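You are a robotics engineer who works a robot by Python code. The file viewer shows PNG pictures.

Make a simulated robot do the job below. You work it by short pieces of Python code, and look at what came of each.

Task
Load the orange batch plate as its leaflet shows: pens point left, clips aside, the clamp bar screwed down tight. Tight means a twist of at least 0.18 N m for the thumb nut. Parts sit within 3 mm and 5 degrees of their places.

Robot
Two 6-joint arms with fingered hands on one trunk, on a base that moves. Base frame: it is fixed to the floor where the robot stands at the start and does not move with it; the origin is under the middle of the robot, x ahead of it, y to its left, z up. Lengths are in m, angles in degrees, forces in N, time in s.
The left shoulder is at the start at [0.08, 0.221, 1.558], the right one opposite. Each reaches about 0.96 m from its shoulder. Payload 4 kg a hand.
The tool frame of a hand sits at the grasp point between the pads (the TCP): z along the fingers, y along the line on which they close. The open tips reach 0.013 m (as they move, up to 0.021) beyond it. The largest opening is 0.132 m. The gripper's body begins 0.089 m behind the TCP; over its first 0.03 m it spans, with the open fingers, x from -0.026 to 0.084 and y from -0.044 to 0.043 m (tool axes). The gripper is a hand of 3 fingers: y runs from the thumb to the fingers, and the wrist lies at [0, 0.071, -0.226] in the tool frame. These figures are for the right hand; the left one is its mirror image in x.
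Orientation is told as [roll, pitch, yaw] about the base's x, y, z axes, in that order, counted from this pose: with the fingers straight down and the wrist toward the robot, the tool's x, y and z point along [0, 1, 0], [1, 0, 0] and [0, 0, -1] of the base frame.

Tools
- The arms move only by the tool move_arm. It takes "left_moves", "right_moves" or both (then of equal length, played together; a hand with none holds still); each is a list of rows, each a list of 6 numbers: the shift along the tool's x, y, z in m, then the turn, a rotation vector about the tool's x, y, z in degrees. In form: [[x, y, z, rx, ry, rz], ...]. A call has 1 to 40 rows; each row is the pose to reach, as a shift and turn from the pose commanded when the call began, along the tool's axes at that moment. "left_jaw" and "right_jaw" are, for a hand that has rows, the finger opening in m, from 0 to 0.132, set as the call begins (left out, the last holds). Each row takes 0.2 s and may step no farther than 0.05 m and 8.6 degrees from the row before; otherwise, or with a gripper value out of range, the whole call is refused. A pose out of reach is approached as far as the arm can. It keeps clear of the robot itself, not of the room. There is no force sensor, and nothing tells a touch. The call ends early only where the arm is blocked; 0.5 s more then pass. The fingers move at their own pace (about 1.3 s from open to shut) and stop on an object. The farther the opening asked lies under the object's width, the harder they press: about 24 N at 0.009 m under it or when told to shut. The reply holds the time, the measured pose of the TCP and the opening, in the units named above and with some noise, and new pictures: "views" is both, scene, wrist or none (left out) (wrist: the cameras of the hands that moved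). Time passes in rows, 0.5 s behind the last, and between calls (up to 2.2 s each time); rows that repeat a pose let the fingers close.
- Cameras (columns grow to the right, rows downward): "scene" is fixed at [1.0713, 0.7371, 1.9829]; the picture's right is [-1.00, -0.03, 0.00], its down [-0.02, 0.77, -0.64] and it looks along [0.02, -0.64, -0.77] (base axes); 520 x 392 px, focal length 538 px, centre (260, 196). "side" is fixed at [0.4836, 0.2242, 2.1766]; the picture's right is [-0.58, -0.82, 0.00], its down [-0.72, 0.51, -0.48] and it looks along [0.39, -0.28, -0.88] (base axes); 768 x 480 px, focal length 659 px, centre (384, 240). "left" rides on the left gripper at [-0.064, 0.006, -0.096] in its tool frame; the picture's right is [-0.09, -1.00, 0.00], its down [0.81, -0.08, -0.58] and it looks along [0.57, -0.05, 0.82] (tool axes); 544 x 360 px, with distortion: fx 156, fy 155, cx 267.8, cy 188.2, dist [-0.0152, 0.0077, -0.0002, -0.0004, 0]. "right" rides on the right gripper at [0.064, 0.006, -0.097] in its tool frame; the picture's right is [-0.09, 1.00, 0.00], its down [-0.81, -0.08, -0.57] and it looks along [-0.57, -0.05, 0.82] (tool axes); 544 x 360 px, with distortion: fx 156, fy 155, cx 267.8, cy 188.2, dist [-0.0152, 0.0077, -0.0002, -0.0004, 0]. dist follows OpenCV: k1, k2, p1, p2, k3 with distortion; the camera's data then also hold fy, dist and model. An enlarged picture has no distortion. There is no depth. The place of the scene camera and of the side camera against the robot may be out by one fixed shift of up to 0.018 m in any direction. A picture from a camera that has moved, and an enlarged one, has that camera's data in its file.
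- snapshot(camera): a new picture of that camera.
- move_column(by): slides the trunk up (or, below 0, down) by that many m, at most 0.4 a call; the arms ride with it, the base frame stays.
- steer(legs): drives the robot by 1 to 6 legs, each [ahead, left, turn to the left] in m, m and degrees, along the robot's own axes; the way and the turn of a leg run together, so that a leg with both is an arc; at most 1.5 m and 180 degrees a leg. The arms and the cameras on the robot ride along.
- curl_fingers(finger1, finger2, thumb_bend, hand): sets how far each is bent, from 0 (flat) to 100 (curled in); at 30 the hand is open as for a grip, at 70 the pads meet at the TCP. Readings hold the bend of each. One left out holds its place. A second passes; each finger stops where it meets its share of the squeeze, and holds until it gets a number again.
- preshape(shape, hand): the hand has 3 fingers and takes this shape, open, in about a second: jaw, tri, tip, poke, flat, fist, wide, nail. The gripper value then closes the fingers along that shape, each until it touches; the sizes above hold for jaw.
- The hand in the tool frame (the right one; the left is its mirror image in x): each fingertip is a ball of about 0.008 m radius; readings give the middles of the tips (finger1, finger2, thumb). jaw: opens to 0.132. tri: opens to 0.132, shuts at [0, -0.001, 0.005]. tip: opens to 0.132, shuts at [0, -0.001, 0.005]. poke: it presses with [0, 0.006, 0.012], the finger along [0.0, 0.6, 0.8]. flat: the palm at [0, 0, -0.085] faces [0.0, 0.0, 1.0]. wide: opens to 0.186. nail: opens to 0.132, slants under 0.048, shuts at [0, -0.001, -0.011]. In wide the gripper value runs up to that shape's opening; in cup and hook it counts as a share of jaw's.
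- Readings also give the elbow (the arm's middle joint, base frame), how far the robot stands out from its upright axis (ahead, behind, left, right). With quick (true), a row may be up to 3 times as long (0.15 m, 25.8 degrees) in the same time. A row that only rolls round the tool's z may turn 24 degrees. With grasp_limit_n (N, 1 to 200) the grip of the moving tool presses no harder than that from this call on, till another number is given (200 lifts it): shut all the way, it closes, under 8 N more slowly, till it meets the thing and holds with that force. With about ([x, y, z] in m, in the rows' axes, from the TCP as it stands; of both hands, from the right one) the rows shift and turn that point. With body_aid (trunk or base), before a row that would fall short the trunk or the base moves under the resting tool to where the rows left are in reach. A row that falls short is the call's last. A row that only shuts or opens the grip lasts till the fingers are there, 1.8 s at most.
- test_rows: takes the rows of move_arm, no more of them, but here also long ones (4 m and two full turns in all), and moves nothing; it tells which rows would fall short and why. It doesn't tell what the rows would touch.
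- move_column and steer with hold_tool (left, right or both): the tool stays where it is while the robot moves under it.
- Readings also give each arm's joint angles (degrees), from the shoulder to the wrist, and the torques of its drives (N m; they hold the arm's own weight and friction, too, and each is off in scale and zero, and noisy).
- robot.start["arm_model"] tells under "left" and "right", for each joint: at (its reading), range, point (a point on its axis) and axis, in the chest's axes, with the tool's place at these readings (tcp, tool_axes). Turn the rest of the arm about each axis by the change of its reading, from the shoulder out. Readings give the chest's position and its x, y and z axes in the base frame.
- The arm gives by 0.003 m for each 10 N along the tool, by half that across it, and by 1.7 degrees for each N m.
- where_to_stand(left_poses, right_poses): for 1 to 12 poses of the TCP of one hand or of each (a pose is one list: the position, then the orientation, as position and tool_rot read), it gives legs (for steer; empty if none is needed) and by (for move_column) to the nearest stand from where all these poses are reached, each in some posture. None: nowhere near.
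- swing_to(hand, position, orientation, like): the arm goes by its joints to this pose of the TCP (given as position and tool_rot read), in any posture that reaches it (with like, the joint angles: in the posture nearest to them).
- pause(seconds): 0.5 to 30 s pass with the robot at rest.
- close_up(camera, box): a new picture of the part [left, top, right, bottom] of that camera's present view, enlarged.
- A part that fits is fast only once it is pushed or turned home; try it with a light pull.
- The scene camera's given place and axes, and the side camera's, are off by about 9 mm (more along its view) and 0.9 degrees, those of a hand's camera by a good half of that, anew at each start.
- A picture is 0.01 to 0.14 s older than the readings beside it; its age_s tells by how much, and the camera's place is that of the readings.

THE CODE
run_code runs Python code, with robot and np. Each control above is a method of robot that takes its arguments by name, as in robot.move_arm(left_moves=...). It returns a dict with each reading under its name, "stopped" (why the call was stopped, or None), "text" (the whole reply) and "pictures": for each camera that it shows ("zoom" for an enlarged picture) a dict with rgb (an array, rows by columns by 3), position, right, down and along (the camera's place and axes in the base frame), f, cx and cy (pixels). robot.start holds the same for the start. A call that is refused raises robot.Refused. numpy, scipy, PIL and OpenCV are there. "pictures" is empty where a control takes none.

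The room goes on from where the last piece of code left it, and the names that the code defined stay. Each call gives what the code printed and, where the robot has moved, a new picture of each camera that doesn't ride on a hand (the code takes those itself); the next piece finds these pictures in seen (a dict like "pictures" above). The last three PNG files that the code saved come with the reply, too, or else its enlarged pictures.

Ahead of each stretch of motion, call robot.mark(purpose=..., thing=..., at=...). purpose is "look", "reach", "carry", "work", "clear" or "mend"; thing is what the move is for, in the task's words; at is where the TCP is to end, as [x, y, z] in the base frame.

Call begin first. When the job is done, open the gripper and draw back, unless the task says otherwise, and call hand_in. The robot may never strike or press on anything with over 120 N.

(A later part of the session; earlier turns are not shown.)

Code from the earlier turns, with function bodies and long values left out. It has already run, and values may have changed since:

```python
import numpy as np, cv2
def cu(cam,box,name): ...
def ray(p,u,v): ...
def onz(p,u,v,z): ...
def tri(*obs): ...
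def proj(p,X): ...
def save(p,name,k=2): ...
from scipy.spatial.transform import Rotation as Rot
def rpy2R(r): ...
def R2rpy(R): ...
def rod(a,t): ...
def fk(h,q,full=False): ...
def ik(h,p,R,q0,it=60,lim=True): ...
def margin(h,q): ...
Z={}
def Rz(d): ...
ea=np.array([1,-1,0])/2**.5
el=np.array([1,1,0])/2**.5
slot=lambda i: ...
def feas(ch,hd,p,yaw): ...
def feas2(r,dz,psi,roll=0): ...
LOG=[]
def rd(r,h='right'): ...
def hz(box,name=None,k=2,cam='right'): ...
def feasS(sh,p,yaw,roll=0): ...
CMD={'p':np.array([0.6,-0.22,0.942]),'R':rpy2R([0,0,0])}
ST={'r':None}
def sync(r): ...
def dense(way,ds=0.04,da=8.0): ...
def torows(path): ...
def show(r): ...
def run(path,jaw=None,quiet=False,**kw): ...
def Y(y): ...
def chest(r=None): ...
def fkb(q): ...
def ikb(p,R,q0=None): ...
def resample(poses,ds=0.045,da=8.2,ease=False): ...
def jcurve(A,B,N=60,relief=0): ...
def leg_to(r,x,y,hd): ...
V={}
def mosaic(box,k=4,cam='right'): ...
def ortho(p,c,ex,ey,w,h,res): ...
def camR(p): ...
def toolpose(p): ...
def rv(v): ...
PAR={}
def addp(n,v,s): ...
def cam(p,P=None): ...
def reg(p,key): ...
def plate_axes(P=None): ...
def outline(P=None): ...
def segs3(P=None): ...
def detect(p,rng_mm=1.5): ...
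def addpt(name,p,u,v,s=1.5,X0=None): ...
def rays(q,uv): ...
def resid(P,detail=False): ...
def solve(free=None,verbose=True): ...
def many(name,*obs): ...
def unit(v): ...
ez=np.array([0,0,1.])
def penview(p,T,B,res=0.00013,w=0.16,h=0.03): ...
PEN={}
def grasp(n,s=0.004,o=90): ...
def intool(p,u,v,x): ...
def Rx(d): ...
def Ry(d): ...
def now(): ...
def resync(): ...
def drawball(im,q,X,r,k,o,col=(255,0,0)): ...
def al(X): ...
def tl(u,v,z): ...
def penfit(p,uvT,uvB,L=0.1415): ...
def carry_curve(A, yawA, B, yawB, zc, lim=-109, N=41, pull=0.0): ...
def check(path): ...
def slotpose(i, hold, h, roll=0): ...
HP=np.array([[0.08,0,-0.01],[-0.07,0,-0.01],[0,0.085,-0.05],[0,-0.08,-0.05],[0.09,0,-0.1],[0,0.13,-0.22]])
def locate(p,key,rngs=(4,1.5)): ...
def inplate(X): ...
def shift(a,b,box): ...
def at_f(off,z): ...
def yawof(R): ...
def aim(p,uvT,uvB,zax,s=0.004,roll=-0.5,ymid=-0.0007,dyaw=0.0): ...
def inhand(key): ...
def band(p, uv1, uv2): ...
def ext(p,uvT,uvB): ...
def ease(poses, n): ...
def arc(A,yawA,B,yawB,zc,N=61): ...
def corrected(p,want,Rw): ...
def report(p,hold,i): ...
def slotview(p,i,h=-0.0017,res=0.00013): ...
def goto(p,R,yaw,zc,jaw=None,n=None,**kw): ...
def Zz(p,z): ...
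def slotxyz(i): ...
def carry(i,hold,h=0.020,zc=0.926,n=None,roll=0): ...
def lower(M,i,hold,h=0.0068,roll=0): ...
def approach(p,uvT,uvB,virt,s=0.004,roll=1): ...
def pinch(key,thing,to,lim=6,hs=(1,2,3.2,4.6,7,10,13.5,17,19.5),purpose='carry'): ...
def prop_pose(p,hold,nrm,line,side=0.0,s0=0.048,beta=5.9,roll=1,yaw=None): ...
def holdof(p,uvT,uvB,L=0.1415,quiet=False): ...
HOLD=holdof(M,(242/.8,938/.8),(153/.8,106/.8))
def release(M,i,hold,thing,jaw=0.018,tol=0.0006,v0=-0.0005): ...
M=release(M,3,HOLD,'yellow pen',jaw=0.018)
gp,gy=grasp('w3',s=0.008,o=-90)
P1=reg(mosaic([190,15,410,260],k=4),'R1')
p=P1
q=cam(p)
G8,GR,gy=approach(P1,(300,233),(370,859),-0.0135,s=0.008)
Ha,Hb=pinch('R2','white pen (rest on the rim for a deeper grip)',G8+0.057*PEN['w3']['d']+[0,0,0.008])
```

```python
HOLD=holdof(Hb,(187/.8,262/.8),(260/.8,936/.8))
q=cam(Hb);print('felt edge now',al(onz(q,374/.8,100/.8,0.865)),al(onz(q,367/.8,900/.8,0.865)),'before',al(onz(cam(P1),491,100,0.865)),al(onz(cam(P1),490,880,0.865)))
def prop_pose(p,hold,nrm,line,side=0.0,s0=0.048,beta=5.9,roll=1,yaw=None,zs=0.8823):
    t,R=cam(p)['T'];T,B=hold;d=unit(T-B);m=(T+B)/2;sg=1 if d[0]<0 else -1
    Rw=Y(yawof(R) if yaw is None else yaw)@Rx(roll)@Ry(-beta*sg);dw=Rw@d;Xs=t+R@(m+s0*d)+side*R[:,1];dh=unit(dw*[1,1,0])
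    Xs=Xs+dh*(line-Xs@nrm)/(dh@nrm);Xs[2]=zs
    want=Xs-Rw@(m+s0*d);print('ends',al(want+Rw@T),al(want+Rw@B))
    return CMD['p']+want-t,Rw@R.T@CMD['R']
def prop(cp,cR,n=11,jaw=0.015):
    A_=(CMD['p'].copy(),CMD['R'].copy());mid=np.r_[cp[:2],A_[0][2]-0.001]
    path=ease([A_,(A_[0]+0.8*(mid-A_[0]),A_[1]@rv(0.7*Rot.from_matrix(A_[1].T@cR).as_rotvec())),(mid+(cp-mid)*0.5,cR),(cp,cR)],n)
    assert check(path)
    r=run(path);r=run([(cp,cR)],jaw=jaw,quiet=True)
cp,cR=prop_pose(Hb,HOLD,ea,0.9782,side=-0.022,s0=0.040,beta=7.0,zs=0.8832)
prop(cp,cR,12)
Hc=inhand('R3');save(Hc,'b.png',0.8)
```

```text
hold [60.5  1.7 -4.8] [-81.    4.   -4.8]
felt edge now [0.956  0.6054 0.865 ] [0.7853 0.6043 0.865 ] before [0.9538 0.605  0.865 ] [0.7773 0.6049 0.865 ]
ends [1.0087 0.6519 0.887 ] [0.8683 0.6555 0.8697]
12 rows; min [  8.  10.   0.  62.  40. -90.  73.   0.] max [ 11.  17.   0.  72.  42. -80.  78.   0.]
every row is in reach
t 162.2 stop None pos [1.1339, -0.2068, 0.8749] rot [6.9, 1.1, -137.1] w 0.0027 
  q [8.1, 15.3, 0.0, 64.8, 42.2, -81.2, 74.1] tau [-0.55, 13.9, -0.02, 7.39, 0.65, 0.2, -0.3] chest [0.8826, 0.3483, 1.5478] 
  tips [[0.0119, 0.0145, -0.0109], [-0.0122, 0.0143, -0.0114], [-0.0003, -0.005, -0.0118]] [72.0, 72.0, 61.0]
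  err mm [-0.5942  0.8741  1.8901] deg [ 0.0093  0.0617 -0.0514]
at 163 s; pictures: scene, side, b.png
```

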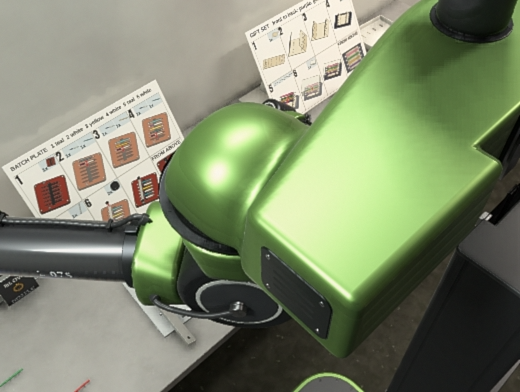

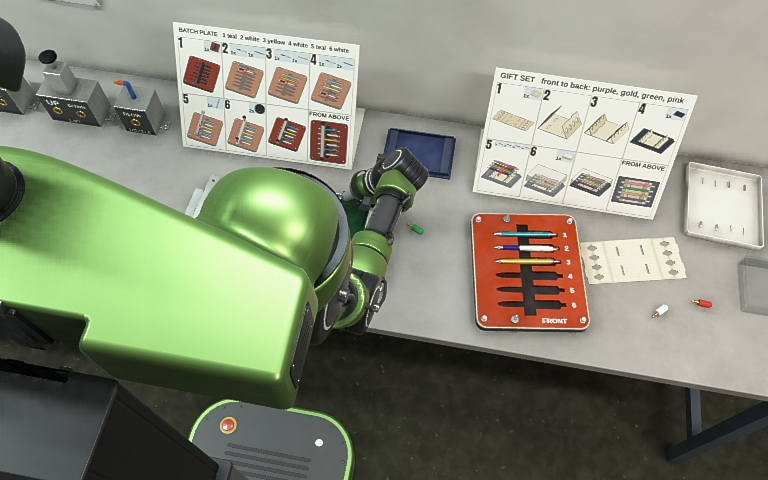

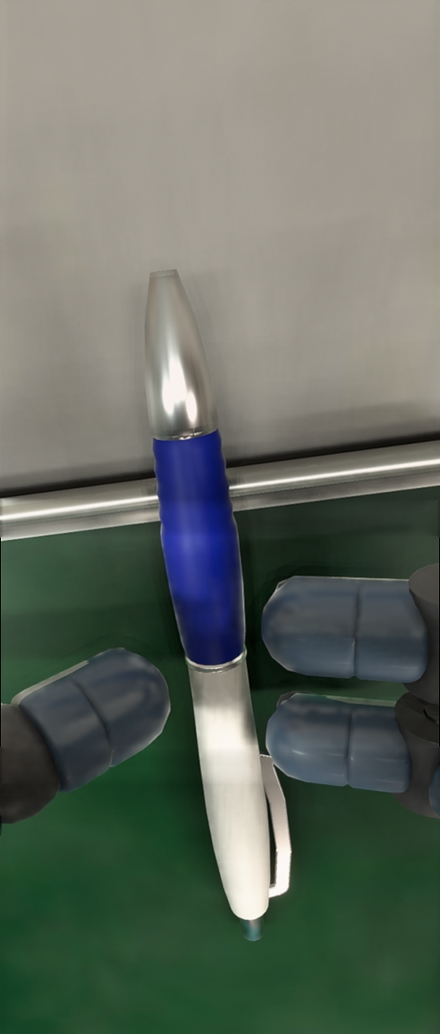

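```python
T_,B_=holdof(Hc,(163/.8,272/.8),(252/.8,934/.8));m_=(T_+B_)/2
ym=T_[1]+(B_[1]-T_[1])*T_[0]/(T_[0]-B_[0])
sh=CMD['R']@np.array([0,ym+0.0004,m_[2]+0.0122]);print(sh)
cp=CMD['p']+sh
r=run(dense([(cp,CMD['R'],0.0035)]),quiet=True)
Ha,Hb=pinch('R4','white pen',slotxyz(4),hs=(2,5,10,16,20))
```

```text
hold [59.7 -1.4 -3.7] [-81.7   2.   -3.7]
[ 0.0005 -0.0009 -0.0085]
0.0072 [[0.0117, 0.0123, -0.0111], [-0.012, 0.0122, -0.0108], [-0.0002, -0.0116, -0.0121]] [-0.18, 14.83, -0.05, 7.75, 0.68, -0.19, -0.14]
t 167.4 stop None pos [1.1346, -0.2096, 0.8867] rot [7.0, 1.1, -137.1] w 0.0072 
  q [8.1, 14.9, 0.0, 67.1, 42.1, -82.6, 75.4] tau [-0.45, 14.06, -0.24, 8.24, 0.65, -0.26, -0.14] chest [0.8829, 0.3477, 1.5477] 
  tips [[0.0117, 0.0123, -0.0111], [-0.012, 0.0122, -0.0108], [-0.0002, -0.0116, -0.0121]] [73.0, 73.0, 55.0]
  err mm [-0.4085 -0.9947  2.1648] deg [-0.0639 -0.0064 -0.0533]
at 167 s; pictures: scene, side, b.png
```

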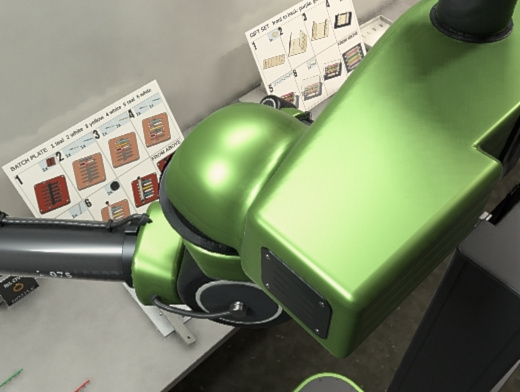

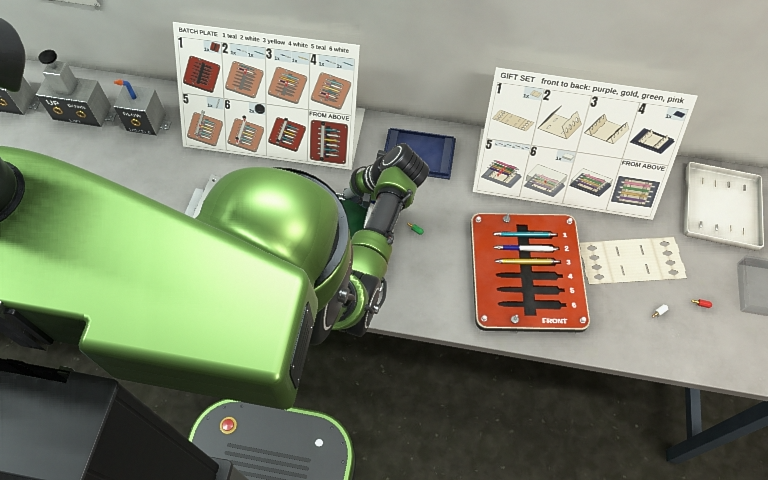

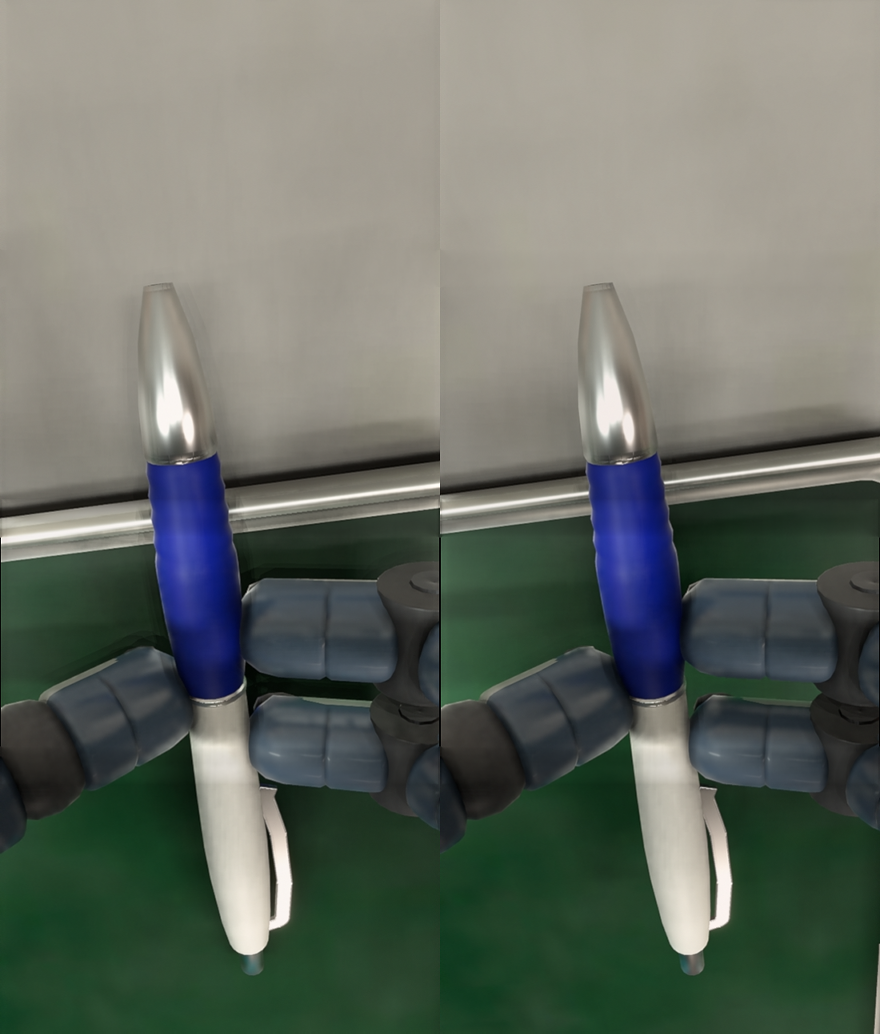

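```python
HOLD=holdof(Hb,(158/.8,286/.8),(252/.8,969/.8))
def carry2(i,hold,h,n,yawA=None,dyaw=0,pull=-0.02,zc=0.918,lim=-111,lift=0.016):
    hp,hR,hy=slotpose(i,hold,h);y0=yawof(CMD['R'])%360 if yawA is None else yawA;hy=hy%360+dyaw
    A_=(CMD['p']+[0,0,lift],CMD['R'])
    cv_,ls=carry_curve(A_,y0,(hp,hR),hy,zc,lim=lim,pull=pull);print(y0,hy,ls.round(0))
    path=ease([(CMD['p'],CMD['R'])]+cv_,n)
    W=np.array([[al(p+R@x) for x in list(HP[2:])+[hold[0],hold[1]]] for p,R in path]);print('max a',W[...,0].max(0),'pen z',W[:,-2:,2].min(1).round(3),'\nl',W[:,-2:,1].min(1).round(2))
    return path
path=carry2(4,HOLD,0.045,24)
ok=check(path)
```

```text
hold [ 58.5  -1.6 -12.4] [-82.9   1.5 -12.4]
222.95231965006016 323.1473568166116 [ 0.  0.  0.  0.  0.  0.  0.  0.  0.  0.  0.  1.  1.  3.  5.  7.  9. 11. 13. 14. 15. 16. 17. 17. 18. 18. 17. 17. 16. 15. 14. 11.  8.  5.  3.  1.  0.
  0.  0.  0.  0.]
max a [0.9738 0.9469 1.028  0.9845 1.0068 0.8666] pen z [0.894 0.906 0.912 0.915 0.918 0.92  0.92  0.919 0.917 0.916 0.916 0.917 0.919 0.922 0.926 0.929 0.928 0.927 0.927 0.929 0.929 0.929 0.929 0.929] 
l [0.65 0.65 0.63 0.61 0.58 0.56 0.53 0.51 0.48 0.46 0.44 0.41 0.39 0.37 0.35 0.32 0.3  0.29 0.27 0.25 0.24 0.23 0.22 0.22]
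24 rows; min [   8.   16.    0.   37.  -28. -111.  -44.    0.] max [ 36.  37.   0.  69.  42. -83.  76.   0.]
every row is in reach
at 167 s; pictures: scene, side
```

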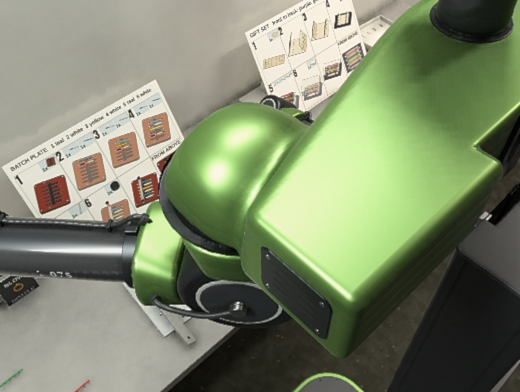

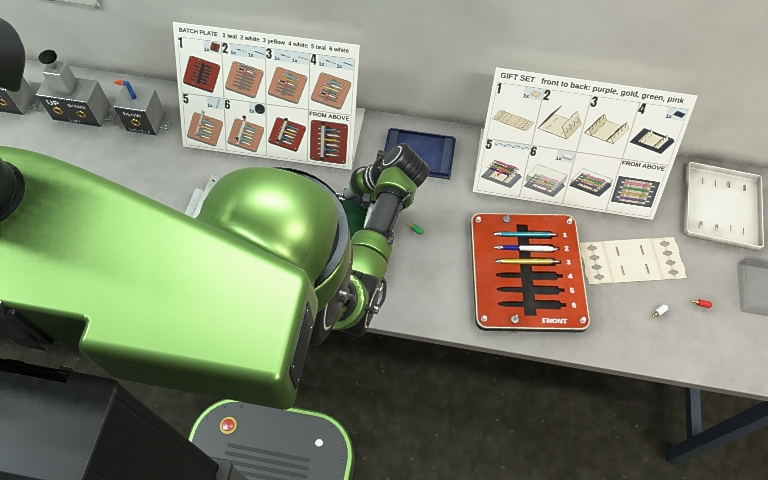

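```python
import inspect
r=run(path)
M=mosaic([130,15,420,275],k=5);locate(M,'S4_a');report(M,HOLD,4)
q=cam(M);t,R=q['T']
print([proj(q,t+R@x).round(1) for x in HOLD], M['rgb'].shape)
save(M,'a.png',1)
```

```text
t 172.8 stop None pos [0.8059, -0.386, 0.9165] rot [0.3, -0.1, -36.8] w 0.0064 
  q [36.6, 35.0, 0.0, 41.2, -27.7, -105.0, -45.4] tau [0.08, 19.24, -0.2, 7.73, -0.3, -0.61, -0.2] chest [0.8817, 0.3456, 1.5469] 
  tips [[0.012, 0.0107, -0.0105], [-0.012, 0.0122, -0.0108], [0.0001, -0.0127, -0.0114]] [73.0, 73.0, 55.0]
  err mm [-0.4254 -0.7405  0.0221] deg [ 0.1802 -0.2599  0.0529]
S4_a edges 75 rms px 0.42 corr [ 0.91 -2.05  0.13  3.49 -2.11 -0.72]
tip [-70.3   0.9  46.2] button [71.2  1.1 45. ]
[array([617.1, 357.6]), array([ 734.6, 1211.3])] (1294, 1439, 3)
at 173 s; pictures: scene, side, a.png
```

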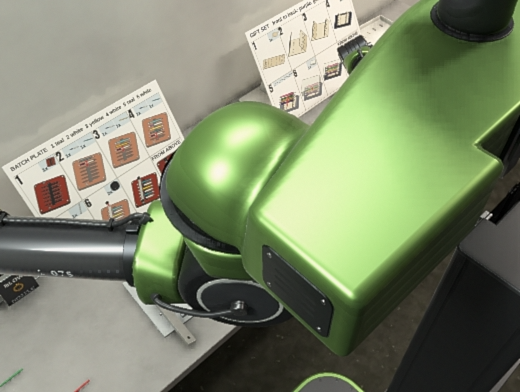

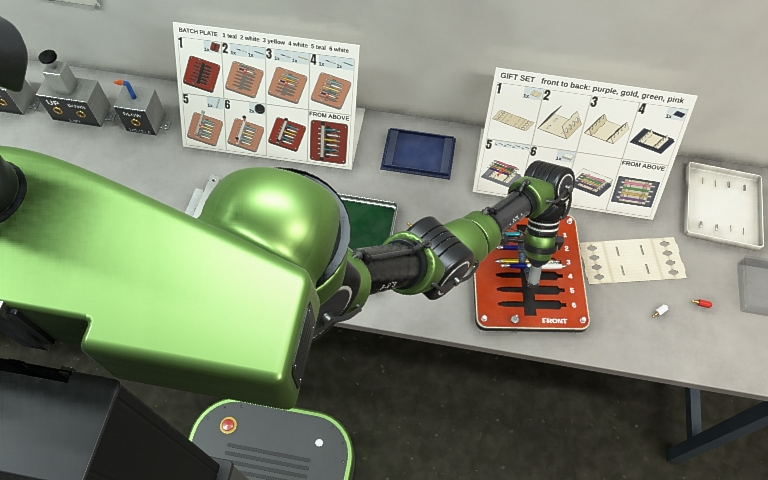

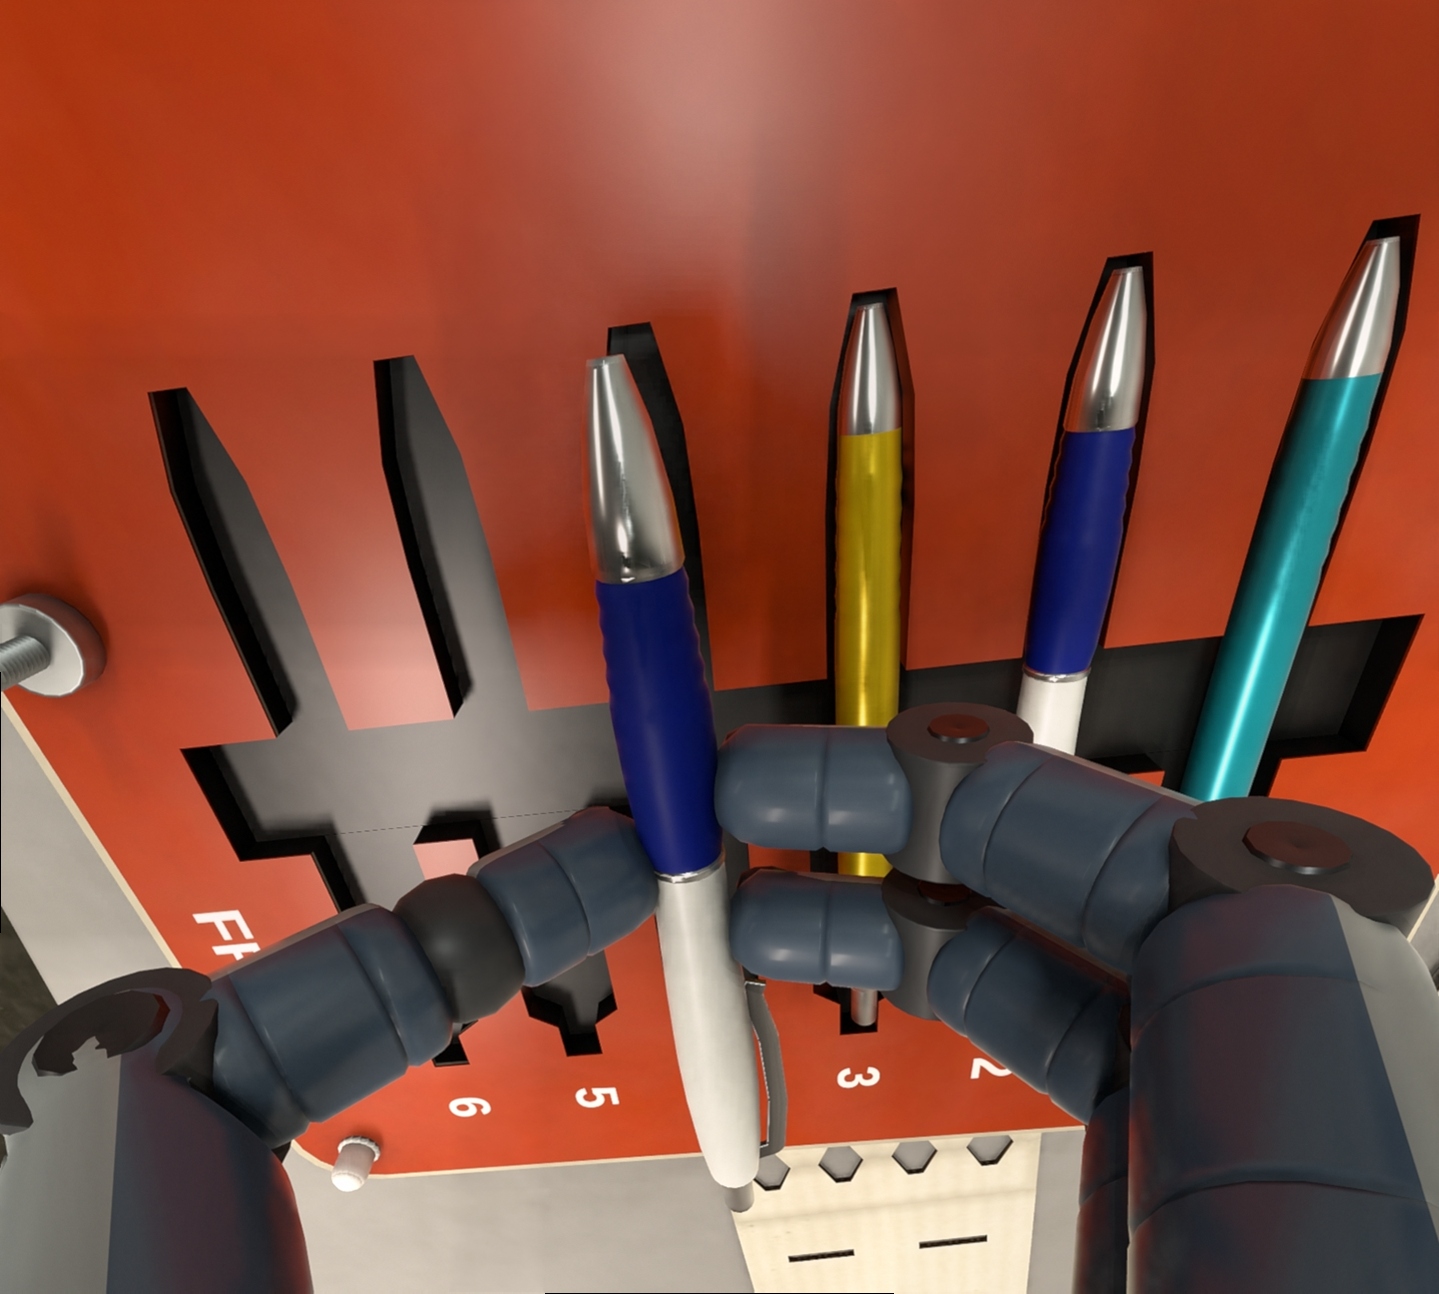

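```python
HOLD=holdof(M,(604,358),(741,1206))
r=robot.move_column(by=-0.025);show(r);sync(r);p=resync()
M=mosaic([130,15,420,275],k=5);locate(M,'S4_b');report(M,HOLD,4)
q=cam(M);t,R=q['T']
print([proj(q,t+R@x).round(1) for x in HOLD], M['rgb'].shape)
save(M,'a.png',1)
```

```text
hold [ 58.6  -2.9 -11.4] [-82.8   2.8 -11.4]
t 174.0 stop None pos [0.8069, -0.3858, 0.892] rot [0.3, -0.1, -36.8] w 0.0076 
  q [36.6, 35.3, 0.0, 40.3, -27.6, -104.5, -45.0] tau [-0.3, 20.06, -0.19, 6.99, -0.17, -0.44, -0.11] chest [0.8823, 0.3457, 1.5247] 
  tips [[0.012, 0.0107, -0.0105], [-0.012, 0.0122, -0.0108], [-0.0004, -0.012, -0.0133]] [73.0, 73.0, 55.0]
resync mm [-0.7  1.1 -0.6] [-0.04  0.02 -0.11]
S4_b edges 78 rms px 0.46 corr [ 1.17 -1.73  0.96  2.8  -1.77  1.46]
tip [-70.6  -0.   20.4] button [70.8  2.6 19.3]
[array([604., 358.]), array([ 741., 1206.])] (1294, 1439, 3)
at 174 s; pictures: scene, side, a.png
```

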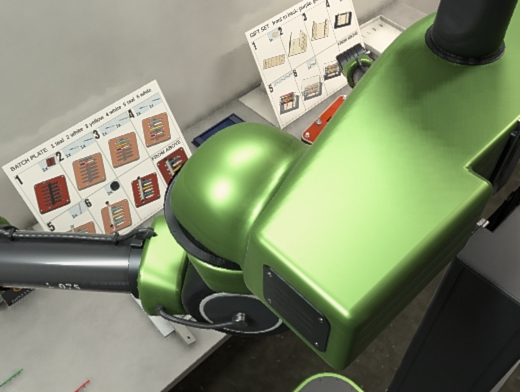

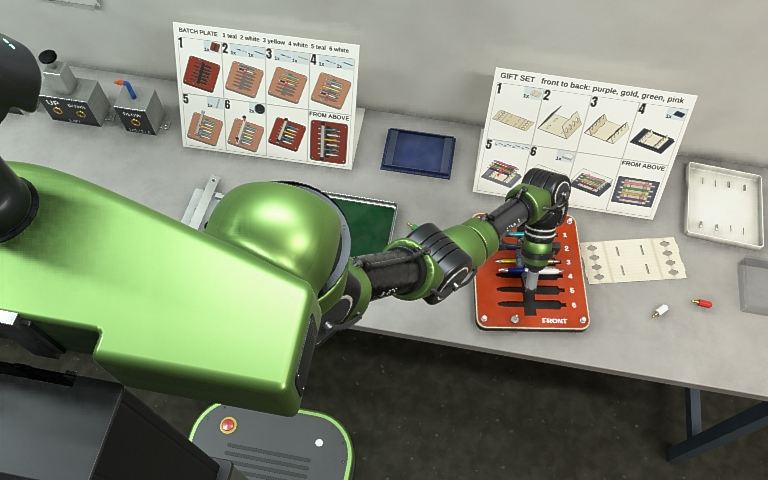

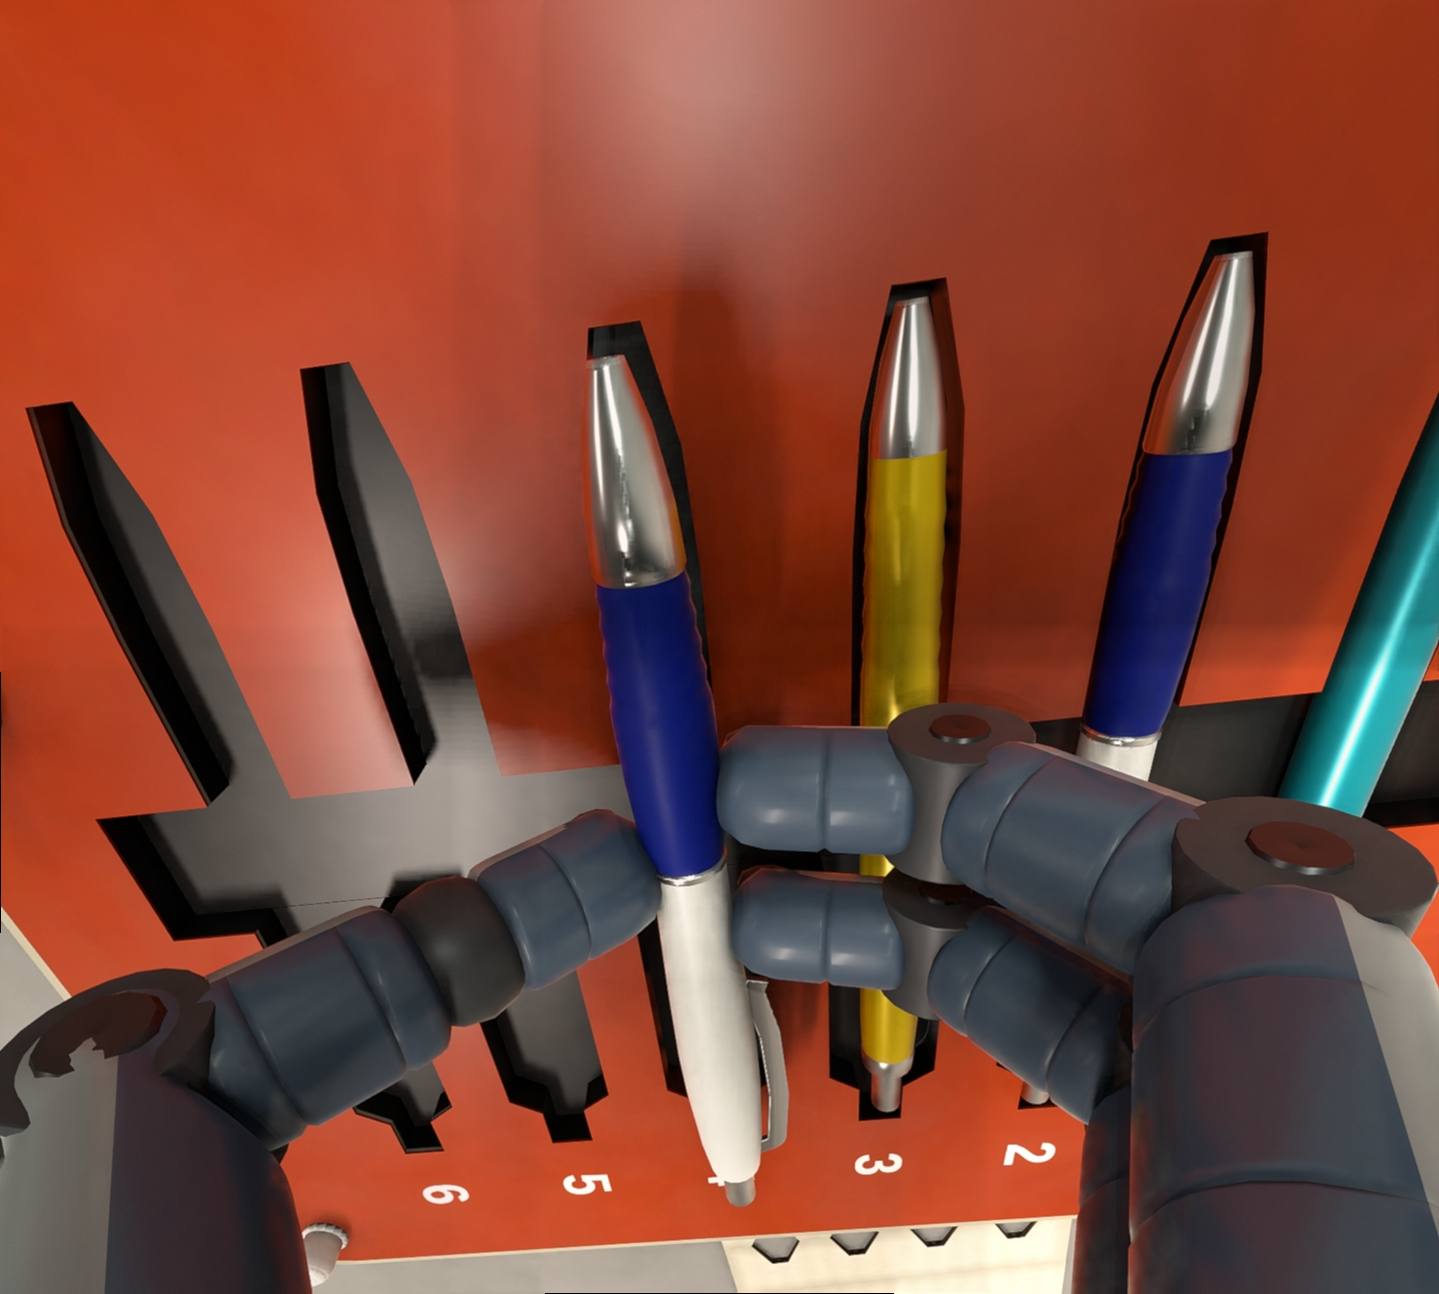

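```python
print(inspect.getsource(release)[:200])
wp,wR,_=slotpose(4,HOLD,0.009);c_,eu,ev=plate_axes();wp=wp+0.0008*eu-0.0004*ev
cp,cR=corrected(M,wp,wR)
pth=dense([(cp+[0,0,0.005],cR,0.004),(cp,cR,0.003)])+[(cp,cR)]
assert check(pth)
r=run(pth)
M=mosaic([130,15,420,275],k=5);locate(M,'S4_c');report(M,HOLD,4)
save(M,'a.png',1)
```

```text
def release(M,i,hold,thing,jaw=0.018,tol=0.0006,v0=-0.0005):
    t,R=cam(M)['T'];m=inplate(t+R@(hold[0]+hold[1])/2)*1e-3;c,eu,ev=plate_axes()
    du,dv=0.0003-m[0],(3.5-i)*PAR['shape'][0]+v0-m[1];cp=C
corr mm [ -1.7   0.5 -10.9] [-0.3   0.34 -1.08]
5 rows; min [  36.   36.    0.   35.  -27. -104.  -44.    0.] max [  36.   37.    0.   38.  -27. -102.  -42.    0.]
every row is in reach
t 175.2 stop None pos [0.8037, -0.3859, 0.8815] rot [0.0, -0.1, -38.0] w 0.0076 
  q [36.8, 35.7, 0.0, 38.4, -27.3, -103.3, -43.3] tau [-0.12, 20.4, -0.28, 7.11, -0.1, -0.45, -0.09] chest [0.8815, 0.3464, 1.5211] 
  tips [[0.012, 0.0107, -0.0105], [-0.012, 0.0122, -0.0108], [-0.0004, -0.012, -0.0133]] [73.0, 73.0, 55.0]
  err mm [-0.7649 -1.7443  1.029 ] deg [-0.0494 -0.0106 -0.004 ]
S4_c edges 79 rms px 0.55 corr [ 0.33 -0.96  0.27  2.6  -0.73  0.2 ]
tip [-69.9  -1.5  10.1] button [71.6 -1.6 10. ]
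at 175 s; pictures: scene, side, a.png
```

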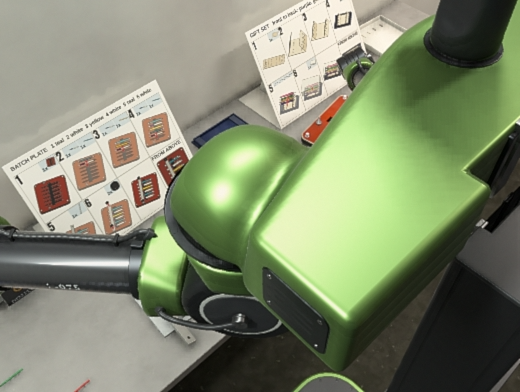

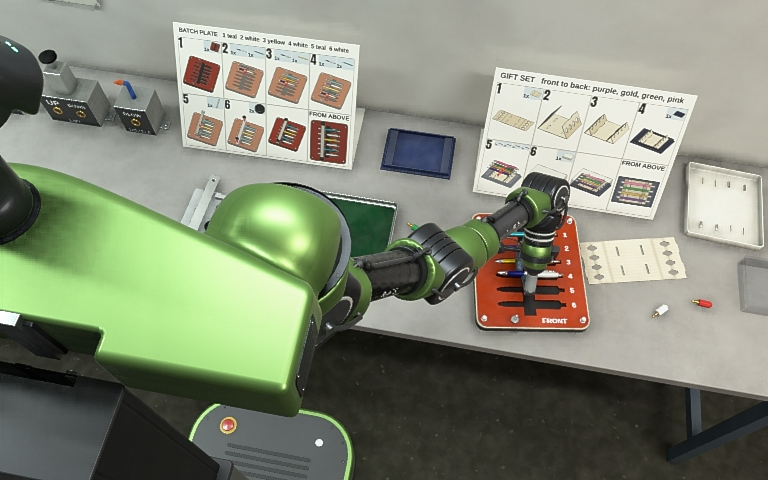

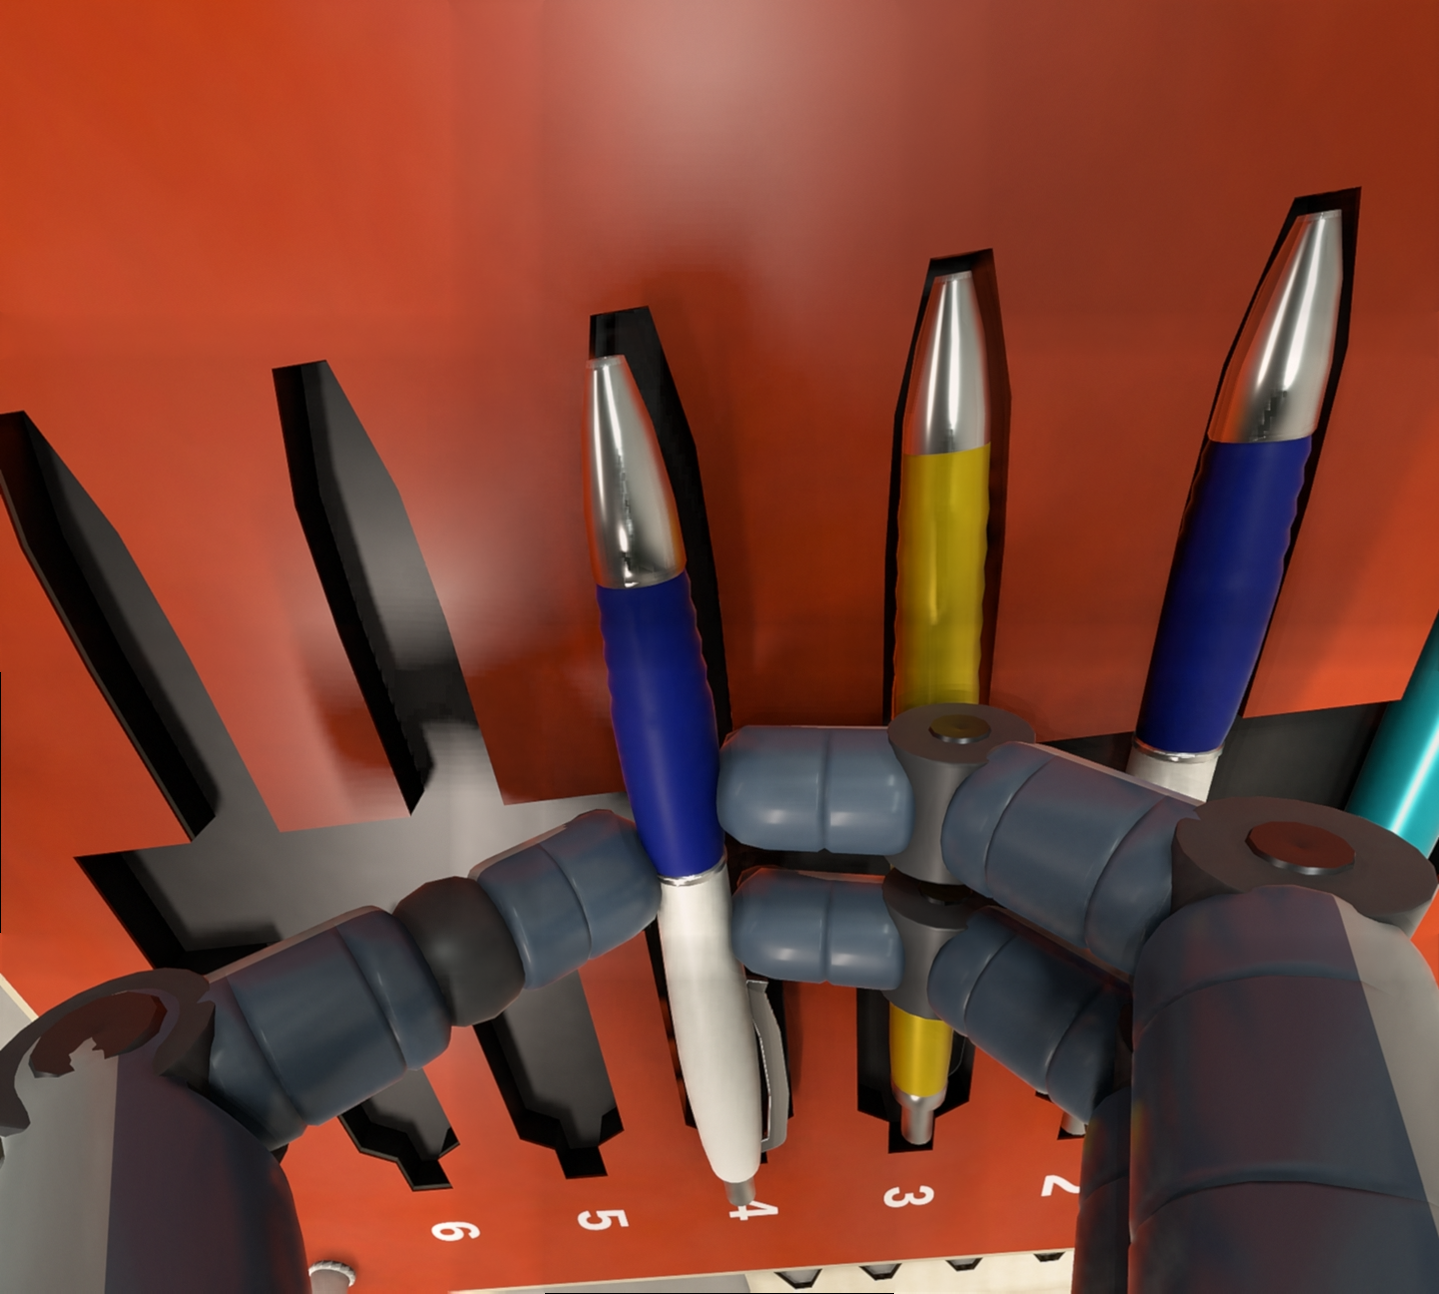

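```python
cp=CMD['p']+0.0009*ev-0.0013*ez
r=run([(cp,CMD['R'])],quiet=True)
M=mosaic([130,15,420,275],k=5);locate(M,'S4_d');report(M,HOLD,4);print(r['right_joint torques'])
t,R=cam(M)['T'];m=inplate(t+R@(HOLD[0]+HOLD[1])/2);m[1]-=(3.5-4)*PAR['shape'][0]*1e3;print(m)
if abs(m[1]+0.6)<0.7 and -0.3<m[0]<1.8:
    M=release(M,4,HOLD,'white pen',jaw=0.019,tol=0.0008)
    save(np.vstack([slotview(M,i) for i in (2,3,4)]),'b.png',1)
save(M,'a.png',1)
```

```text
S4_d edges 80 rms px 0.58 corr [ 0.57 -2.45  1.4   2.96 -2.17 -0.98]
tip [-69.6  -0.2   8.1] button [71.9 -0.3  8. ]
[0.02, 20.32, -0.12, 7.07, -0.22, -0.46, -0.17]
[ 1.1851 -0.268   8.0277]
S4_82 edges 100 rms px 0.95 corr [ 1.75 -1.96  0.79  3.17 -2.26  0.71]
at 178 s; pictures: scene, side, b.png, a.png
```

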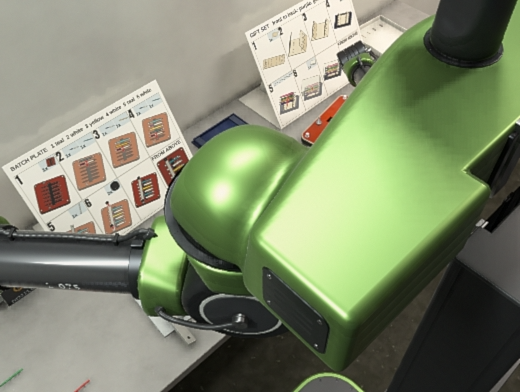

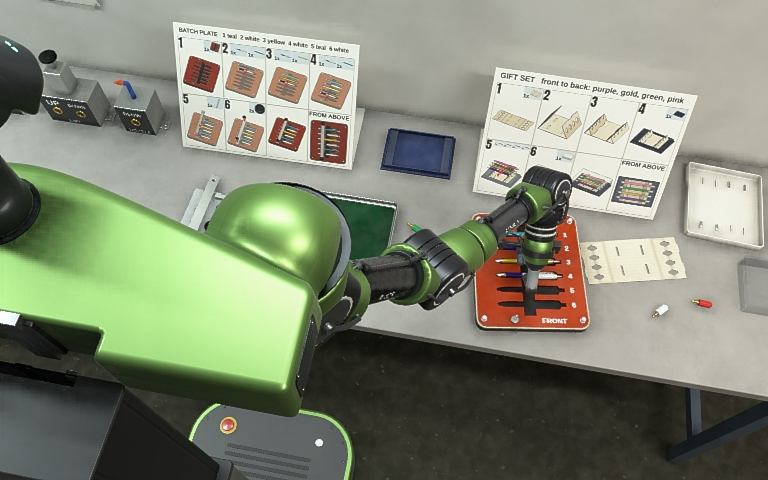

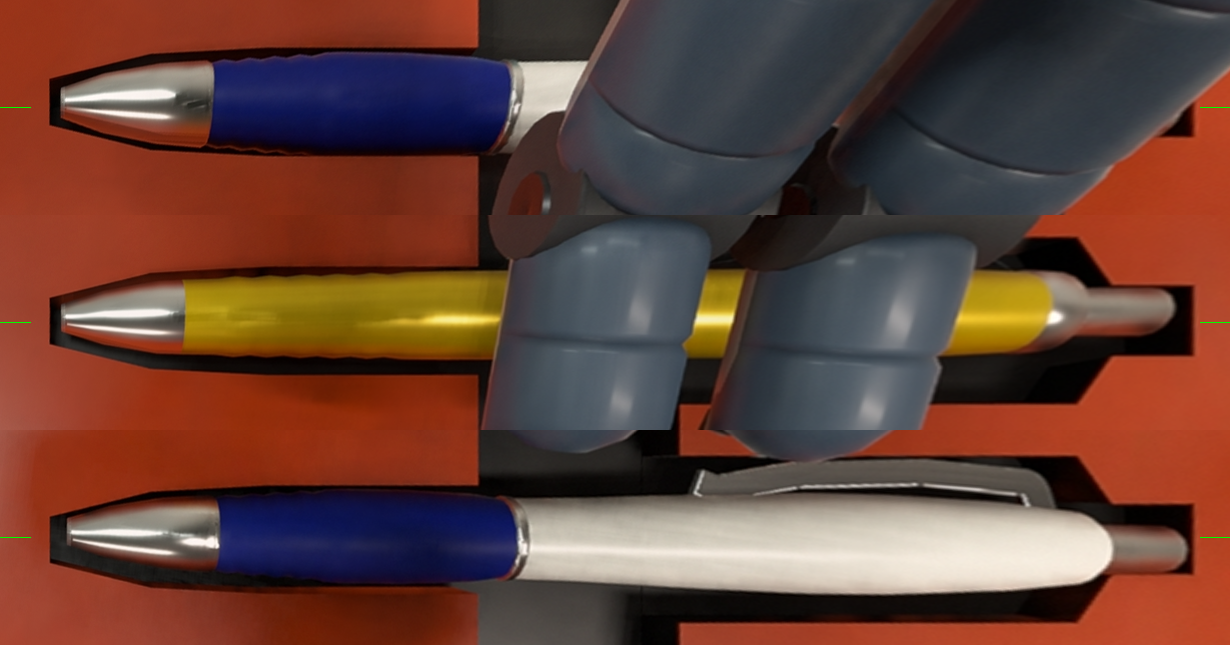

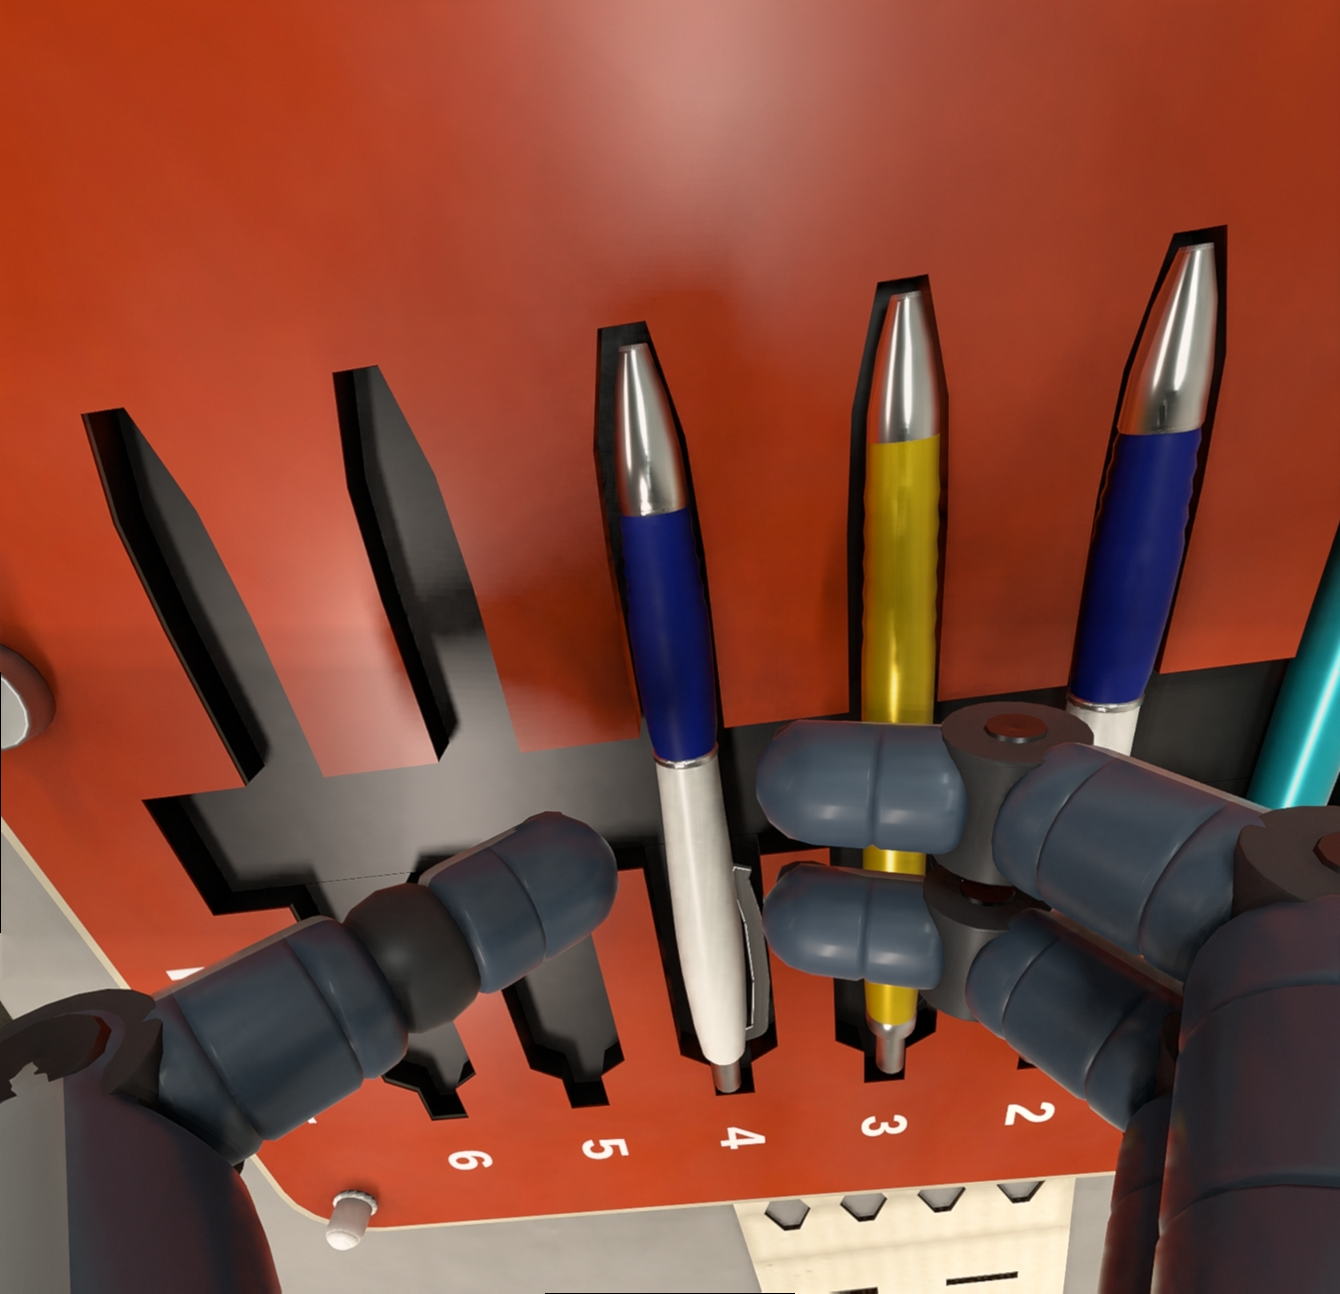

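```python
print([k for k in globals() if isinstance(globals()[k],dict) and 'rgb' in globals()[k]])
print(V.keys(), Z.keys(), PEN)
print(HP)
print(ST['r']['text'])
```

```text
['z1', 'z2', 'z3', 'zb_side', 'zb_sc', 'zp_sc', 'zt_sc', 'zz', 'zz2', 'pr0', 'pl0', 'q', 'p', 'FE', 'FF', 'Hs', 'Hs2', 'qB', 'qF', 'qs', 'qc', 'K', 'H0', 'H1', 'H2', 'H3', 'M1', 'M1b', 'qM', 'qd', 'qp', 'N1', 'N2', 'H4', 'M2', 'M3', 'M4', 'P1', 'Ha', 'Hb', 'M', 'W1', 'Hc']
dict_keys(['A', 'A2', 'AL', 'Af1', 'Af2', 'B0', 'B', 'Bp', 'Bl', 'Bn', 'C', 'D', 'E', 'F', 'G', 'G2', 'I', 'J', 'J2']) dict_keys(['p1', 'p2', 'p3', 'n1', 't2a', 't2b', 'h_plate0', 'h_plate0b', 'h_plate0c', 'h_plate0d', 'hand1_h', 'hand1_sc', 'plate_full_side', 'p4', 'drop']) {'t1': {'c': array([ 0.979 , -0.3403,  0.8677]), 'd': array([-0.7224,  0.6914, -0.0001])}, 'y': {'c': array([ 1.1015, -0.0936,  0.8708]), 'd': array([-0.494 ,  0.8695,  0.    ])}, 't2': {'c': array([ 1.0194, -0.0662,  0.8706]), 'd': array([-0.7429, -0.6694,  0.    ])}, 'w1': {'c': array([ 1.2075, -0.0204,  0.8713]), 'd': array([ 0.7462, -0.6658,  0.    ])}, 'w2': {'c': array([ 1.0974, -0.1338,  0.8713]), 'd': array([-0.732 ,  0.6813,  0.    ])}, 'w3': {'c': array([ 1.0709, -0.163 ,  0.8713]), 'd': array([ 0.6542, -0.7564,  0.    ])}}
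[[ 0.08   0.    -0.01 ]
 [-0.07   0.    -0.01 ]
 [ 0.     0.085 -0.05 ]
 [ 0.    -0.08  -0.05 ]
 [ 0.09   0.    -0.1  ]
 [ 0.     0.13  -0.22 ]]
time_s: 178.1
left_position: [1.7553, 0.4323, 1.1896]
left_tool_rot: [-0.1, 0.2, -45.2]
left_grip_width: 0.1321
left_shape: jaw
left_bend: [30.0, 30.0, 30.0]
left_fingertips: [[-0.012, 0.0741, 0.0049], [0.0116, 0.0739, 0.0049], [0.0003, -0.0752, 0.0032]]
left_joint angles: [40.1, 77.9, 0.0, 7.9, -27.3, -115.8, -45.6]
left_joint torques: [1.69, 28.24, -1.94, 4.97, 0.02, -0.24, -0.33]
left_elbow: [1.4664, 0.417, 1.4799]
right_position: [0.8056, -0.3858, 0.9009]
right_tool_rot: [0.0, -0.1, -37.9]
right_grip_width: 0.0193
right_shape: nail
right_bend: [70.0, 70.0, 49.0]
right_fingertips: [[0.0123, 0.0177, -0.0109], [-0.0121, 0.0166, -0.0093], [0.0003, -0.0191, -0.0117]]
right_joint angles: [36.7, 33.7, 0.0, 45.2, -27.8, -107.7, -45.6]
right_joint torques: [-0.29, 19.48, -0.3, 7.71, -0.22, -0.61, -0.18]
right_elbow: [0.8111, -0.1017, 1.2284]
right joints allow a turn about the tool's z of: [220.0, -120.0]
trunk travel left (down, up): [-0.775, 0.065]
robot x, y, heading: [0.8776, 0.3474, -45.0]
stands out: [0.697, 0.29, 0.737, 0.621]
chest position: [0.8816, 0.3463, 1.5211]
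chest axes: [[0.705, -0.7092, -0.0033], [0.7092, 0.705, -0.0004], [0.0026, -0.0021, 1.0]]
at 178 s; pictures: none, as the robot has not moved
```

```python
ims=[]
for k in ['W1','P1']:
    p_=globals()[k];print(k,p_['key'],al(cam(p_)['T'][0]),p_['rgb'].shape)
ctr=lambda a,l,z:ea*a+el*l+ez*z
for k in ['Bn','B','C']:
    try:
        q_=cam(V[k]);print(k,al(q_['T'][0]),V[k]['rgb'].shape)
        ims.append(ortho(q_,ctr(0.865,0.74,0.8706),-el,ea,0.32,0.26,0.0005))
    except Exception as e:print(k,e)
save(np.hstack(ims[:2]),'a.png',1)
print(al(PEN['t2']['c']),al(PEN['t2']['c']+0.071*PEN['t2']['d']),al(PEN['t2']['c']-0.071*PEN['t2']['d']))
```

```text
W1 S3_55 [0.8771 0.2949 0.8959] (474, 697, 3)
P1 R1 [0.8796 0.6425 0.8889] (975, 876, 3)
Bn [0.8704 0.724  1.0061] (569, 544, 3)
B [0.8704 0.724  1.0061] (988, 1248, 3)
C [0.8837 0.7255 0.8985] (1168, 674, 3)
[0.7677 0.674  0.8706] [0.764  0.6031 0.8706] [0.7714 0.7449 0.8706]
at 178 s; pictures: a.png
```

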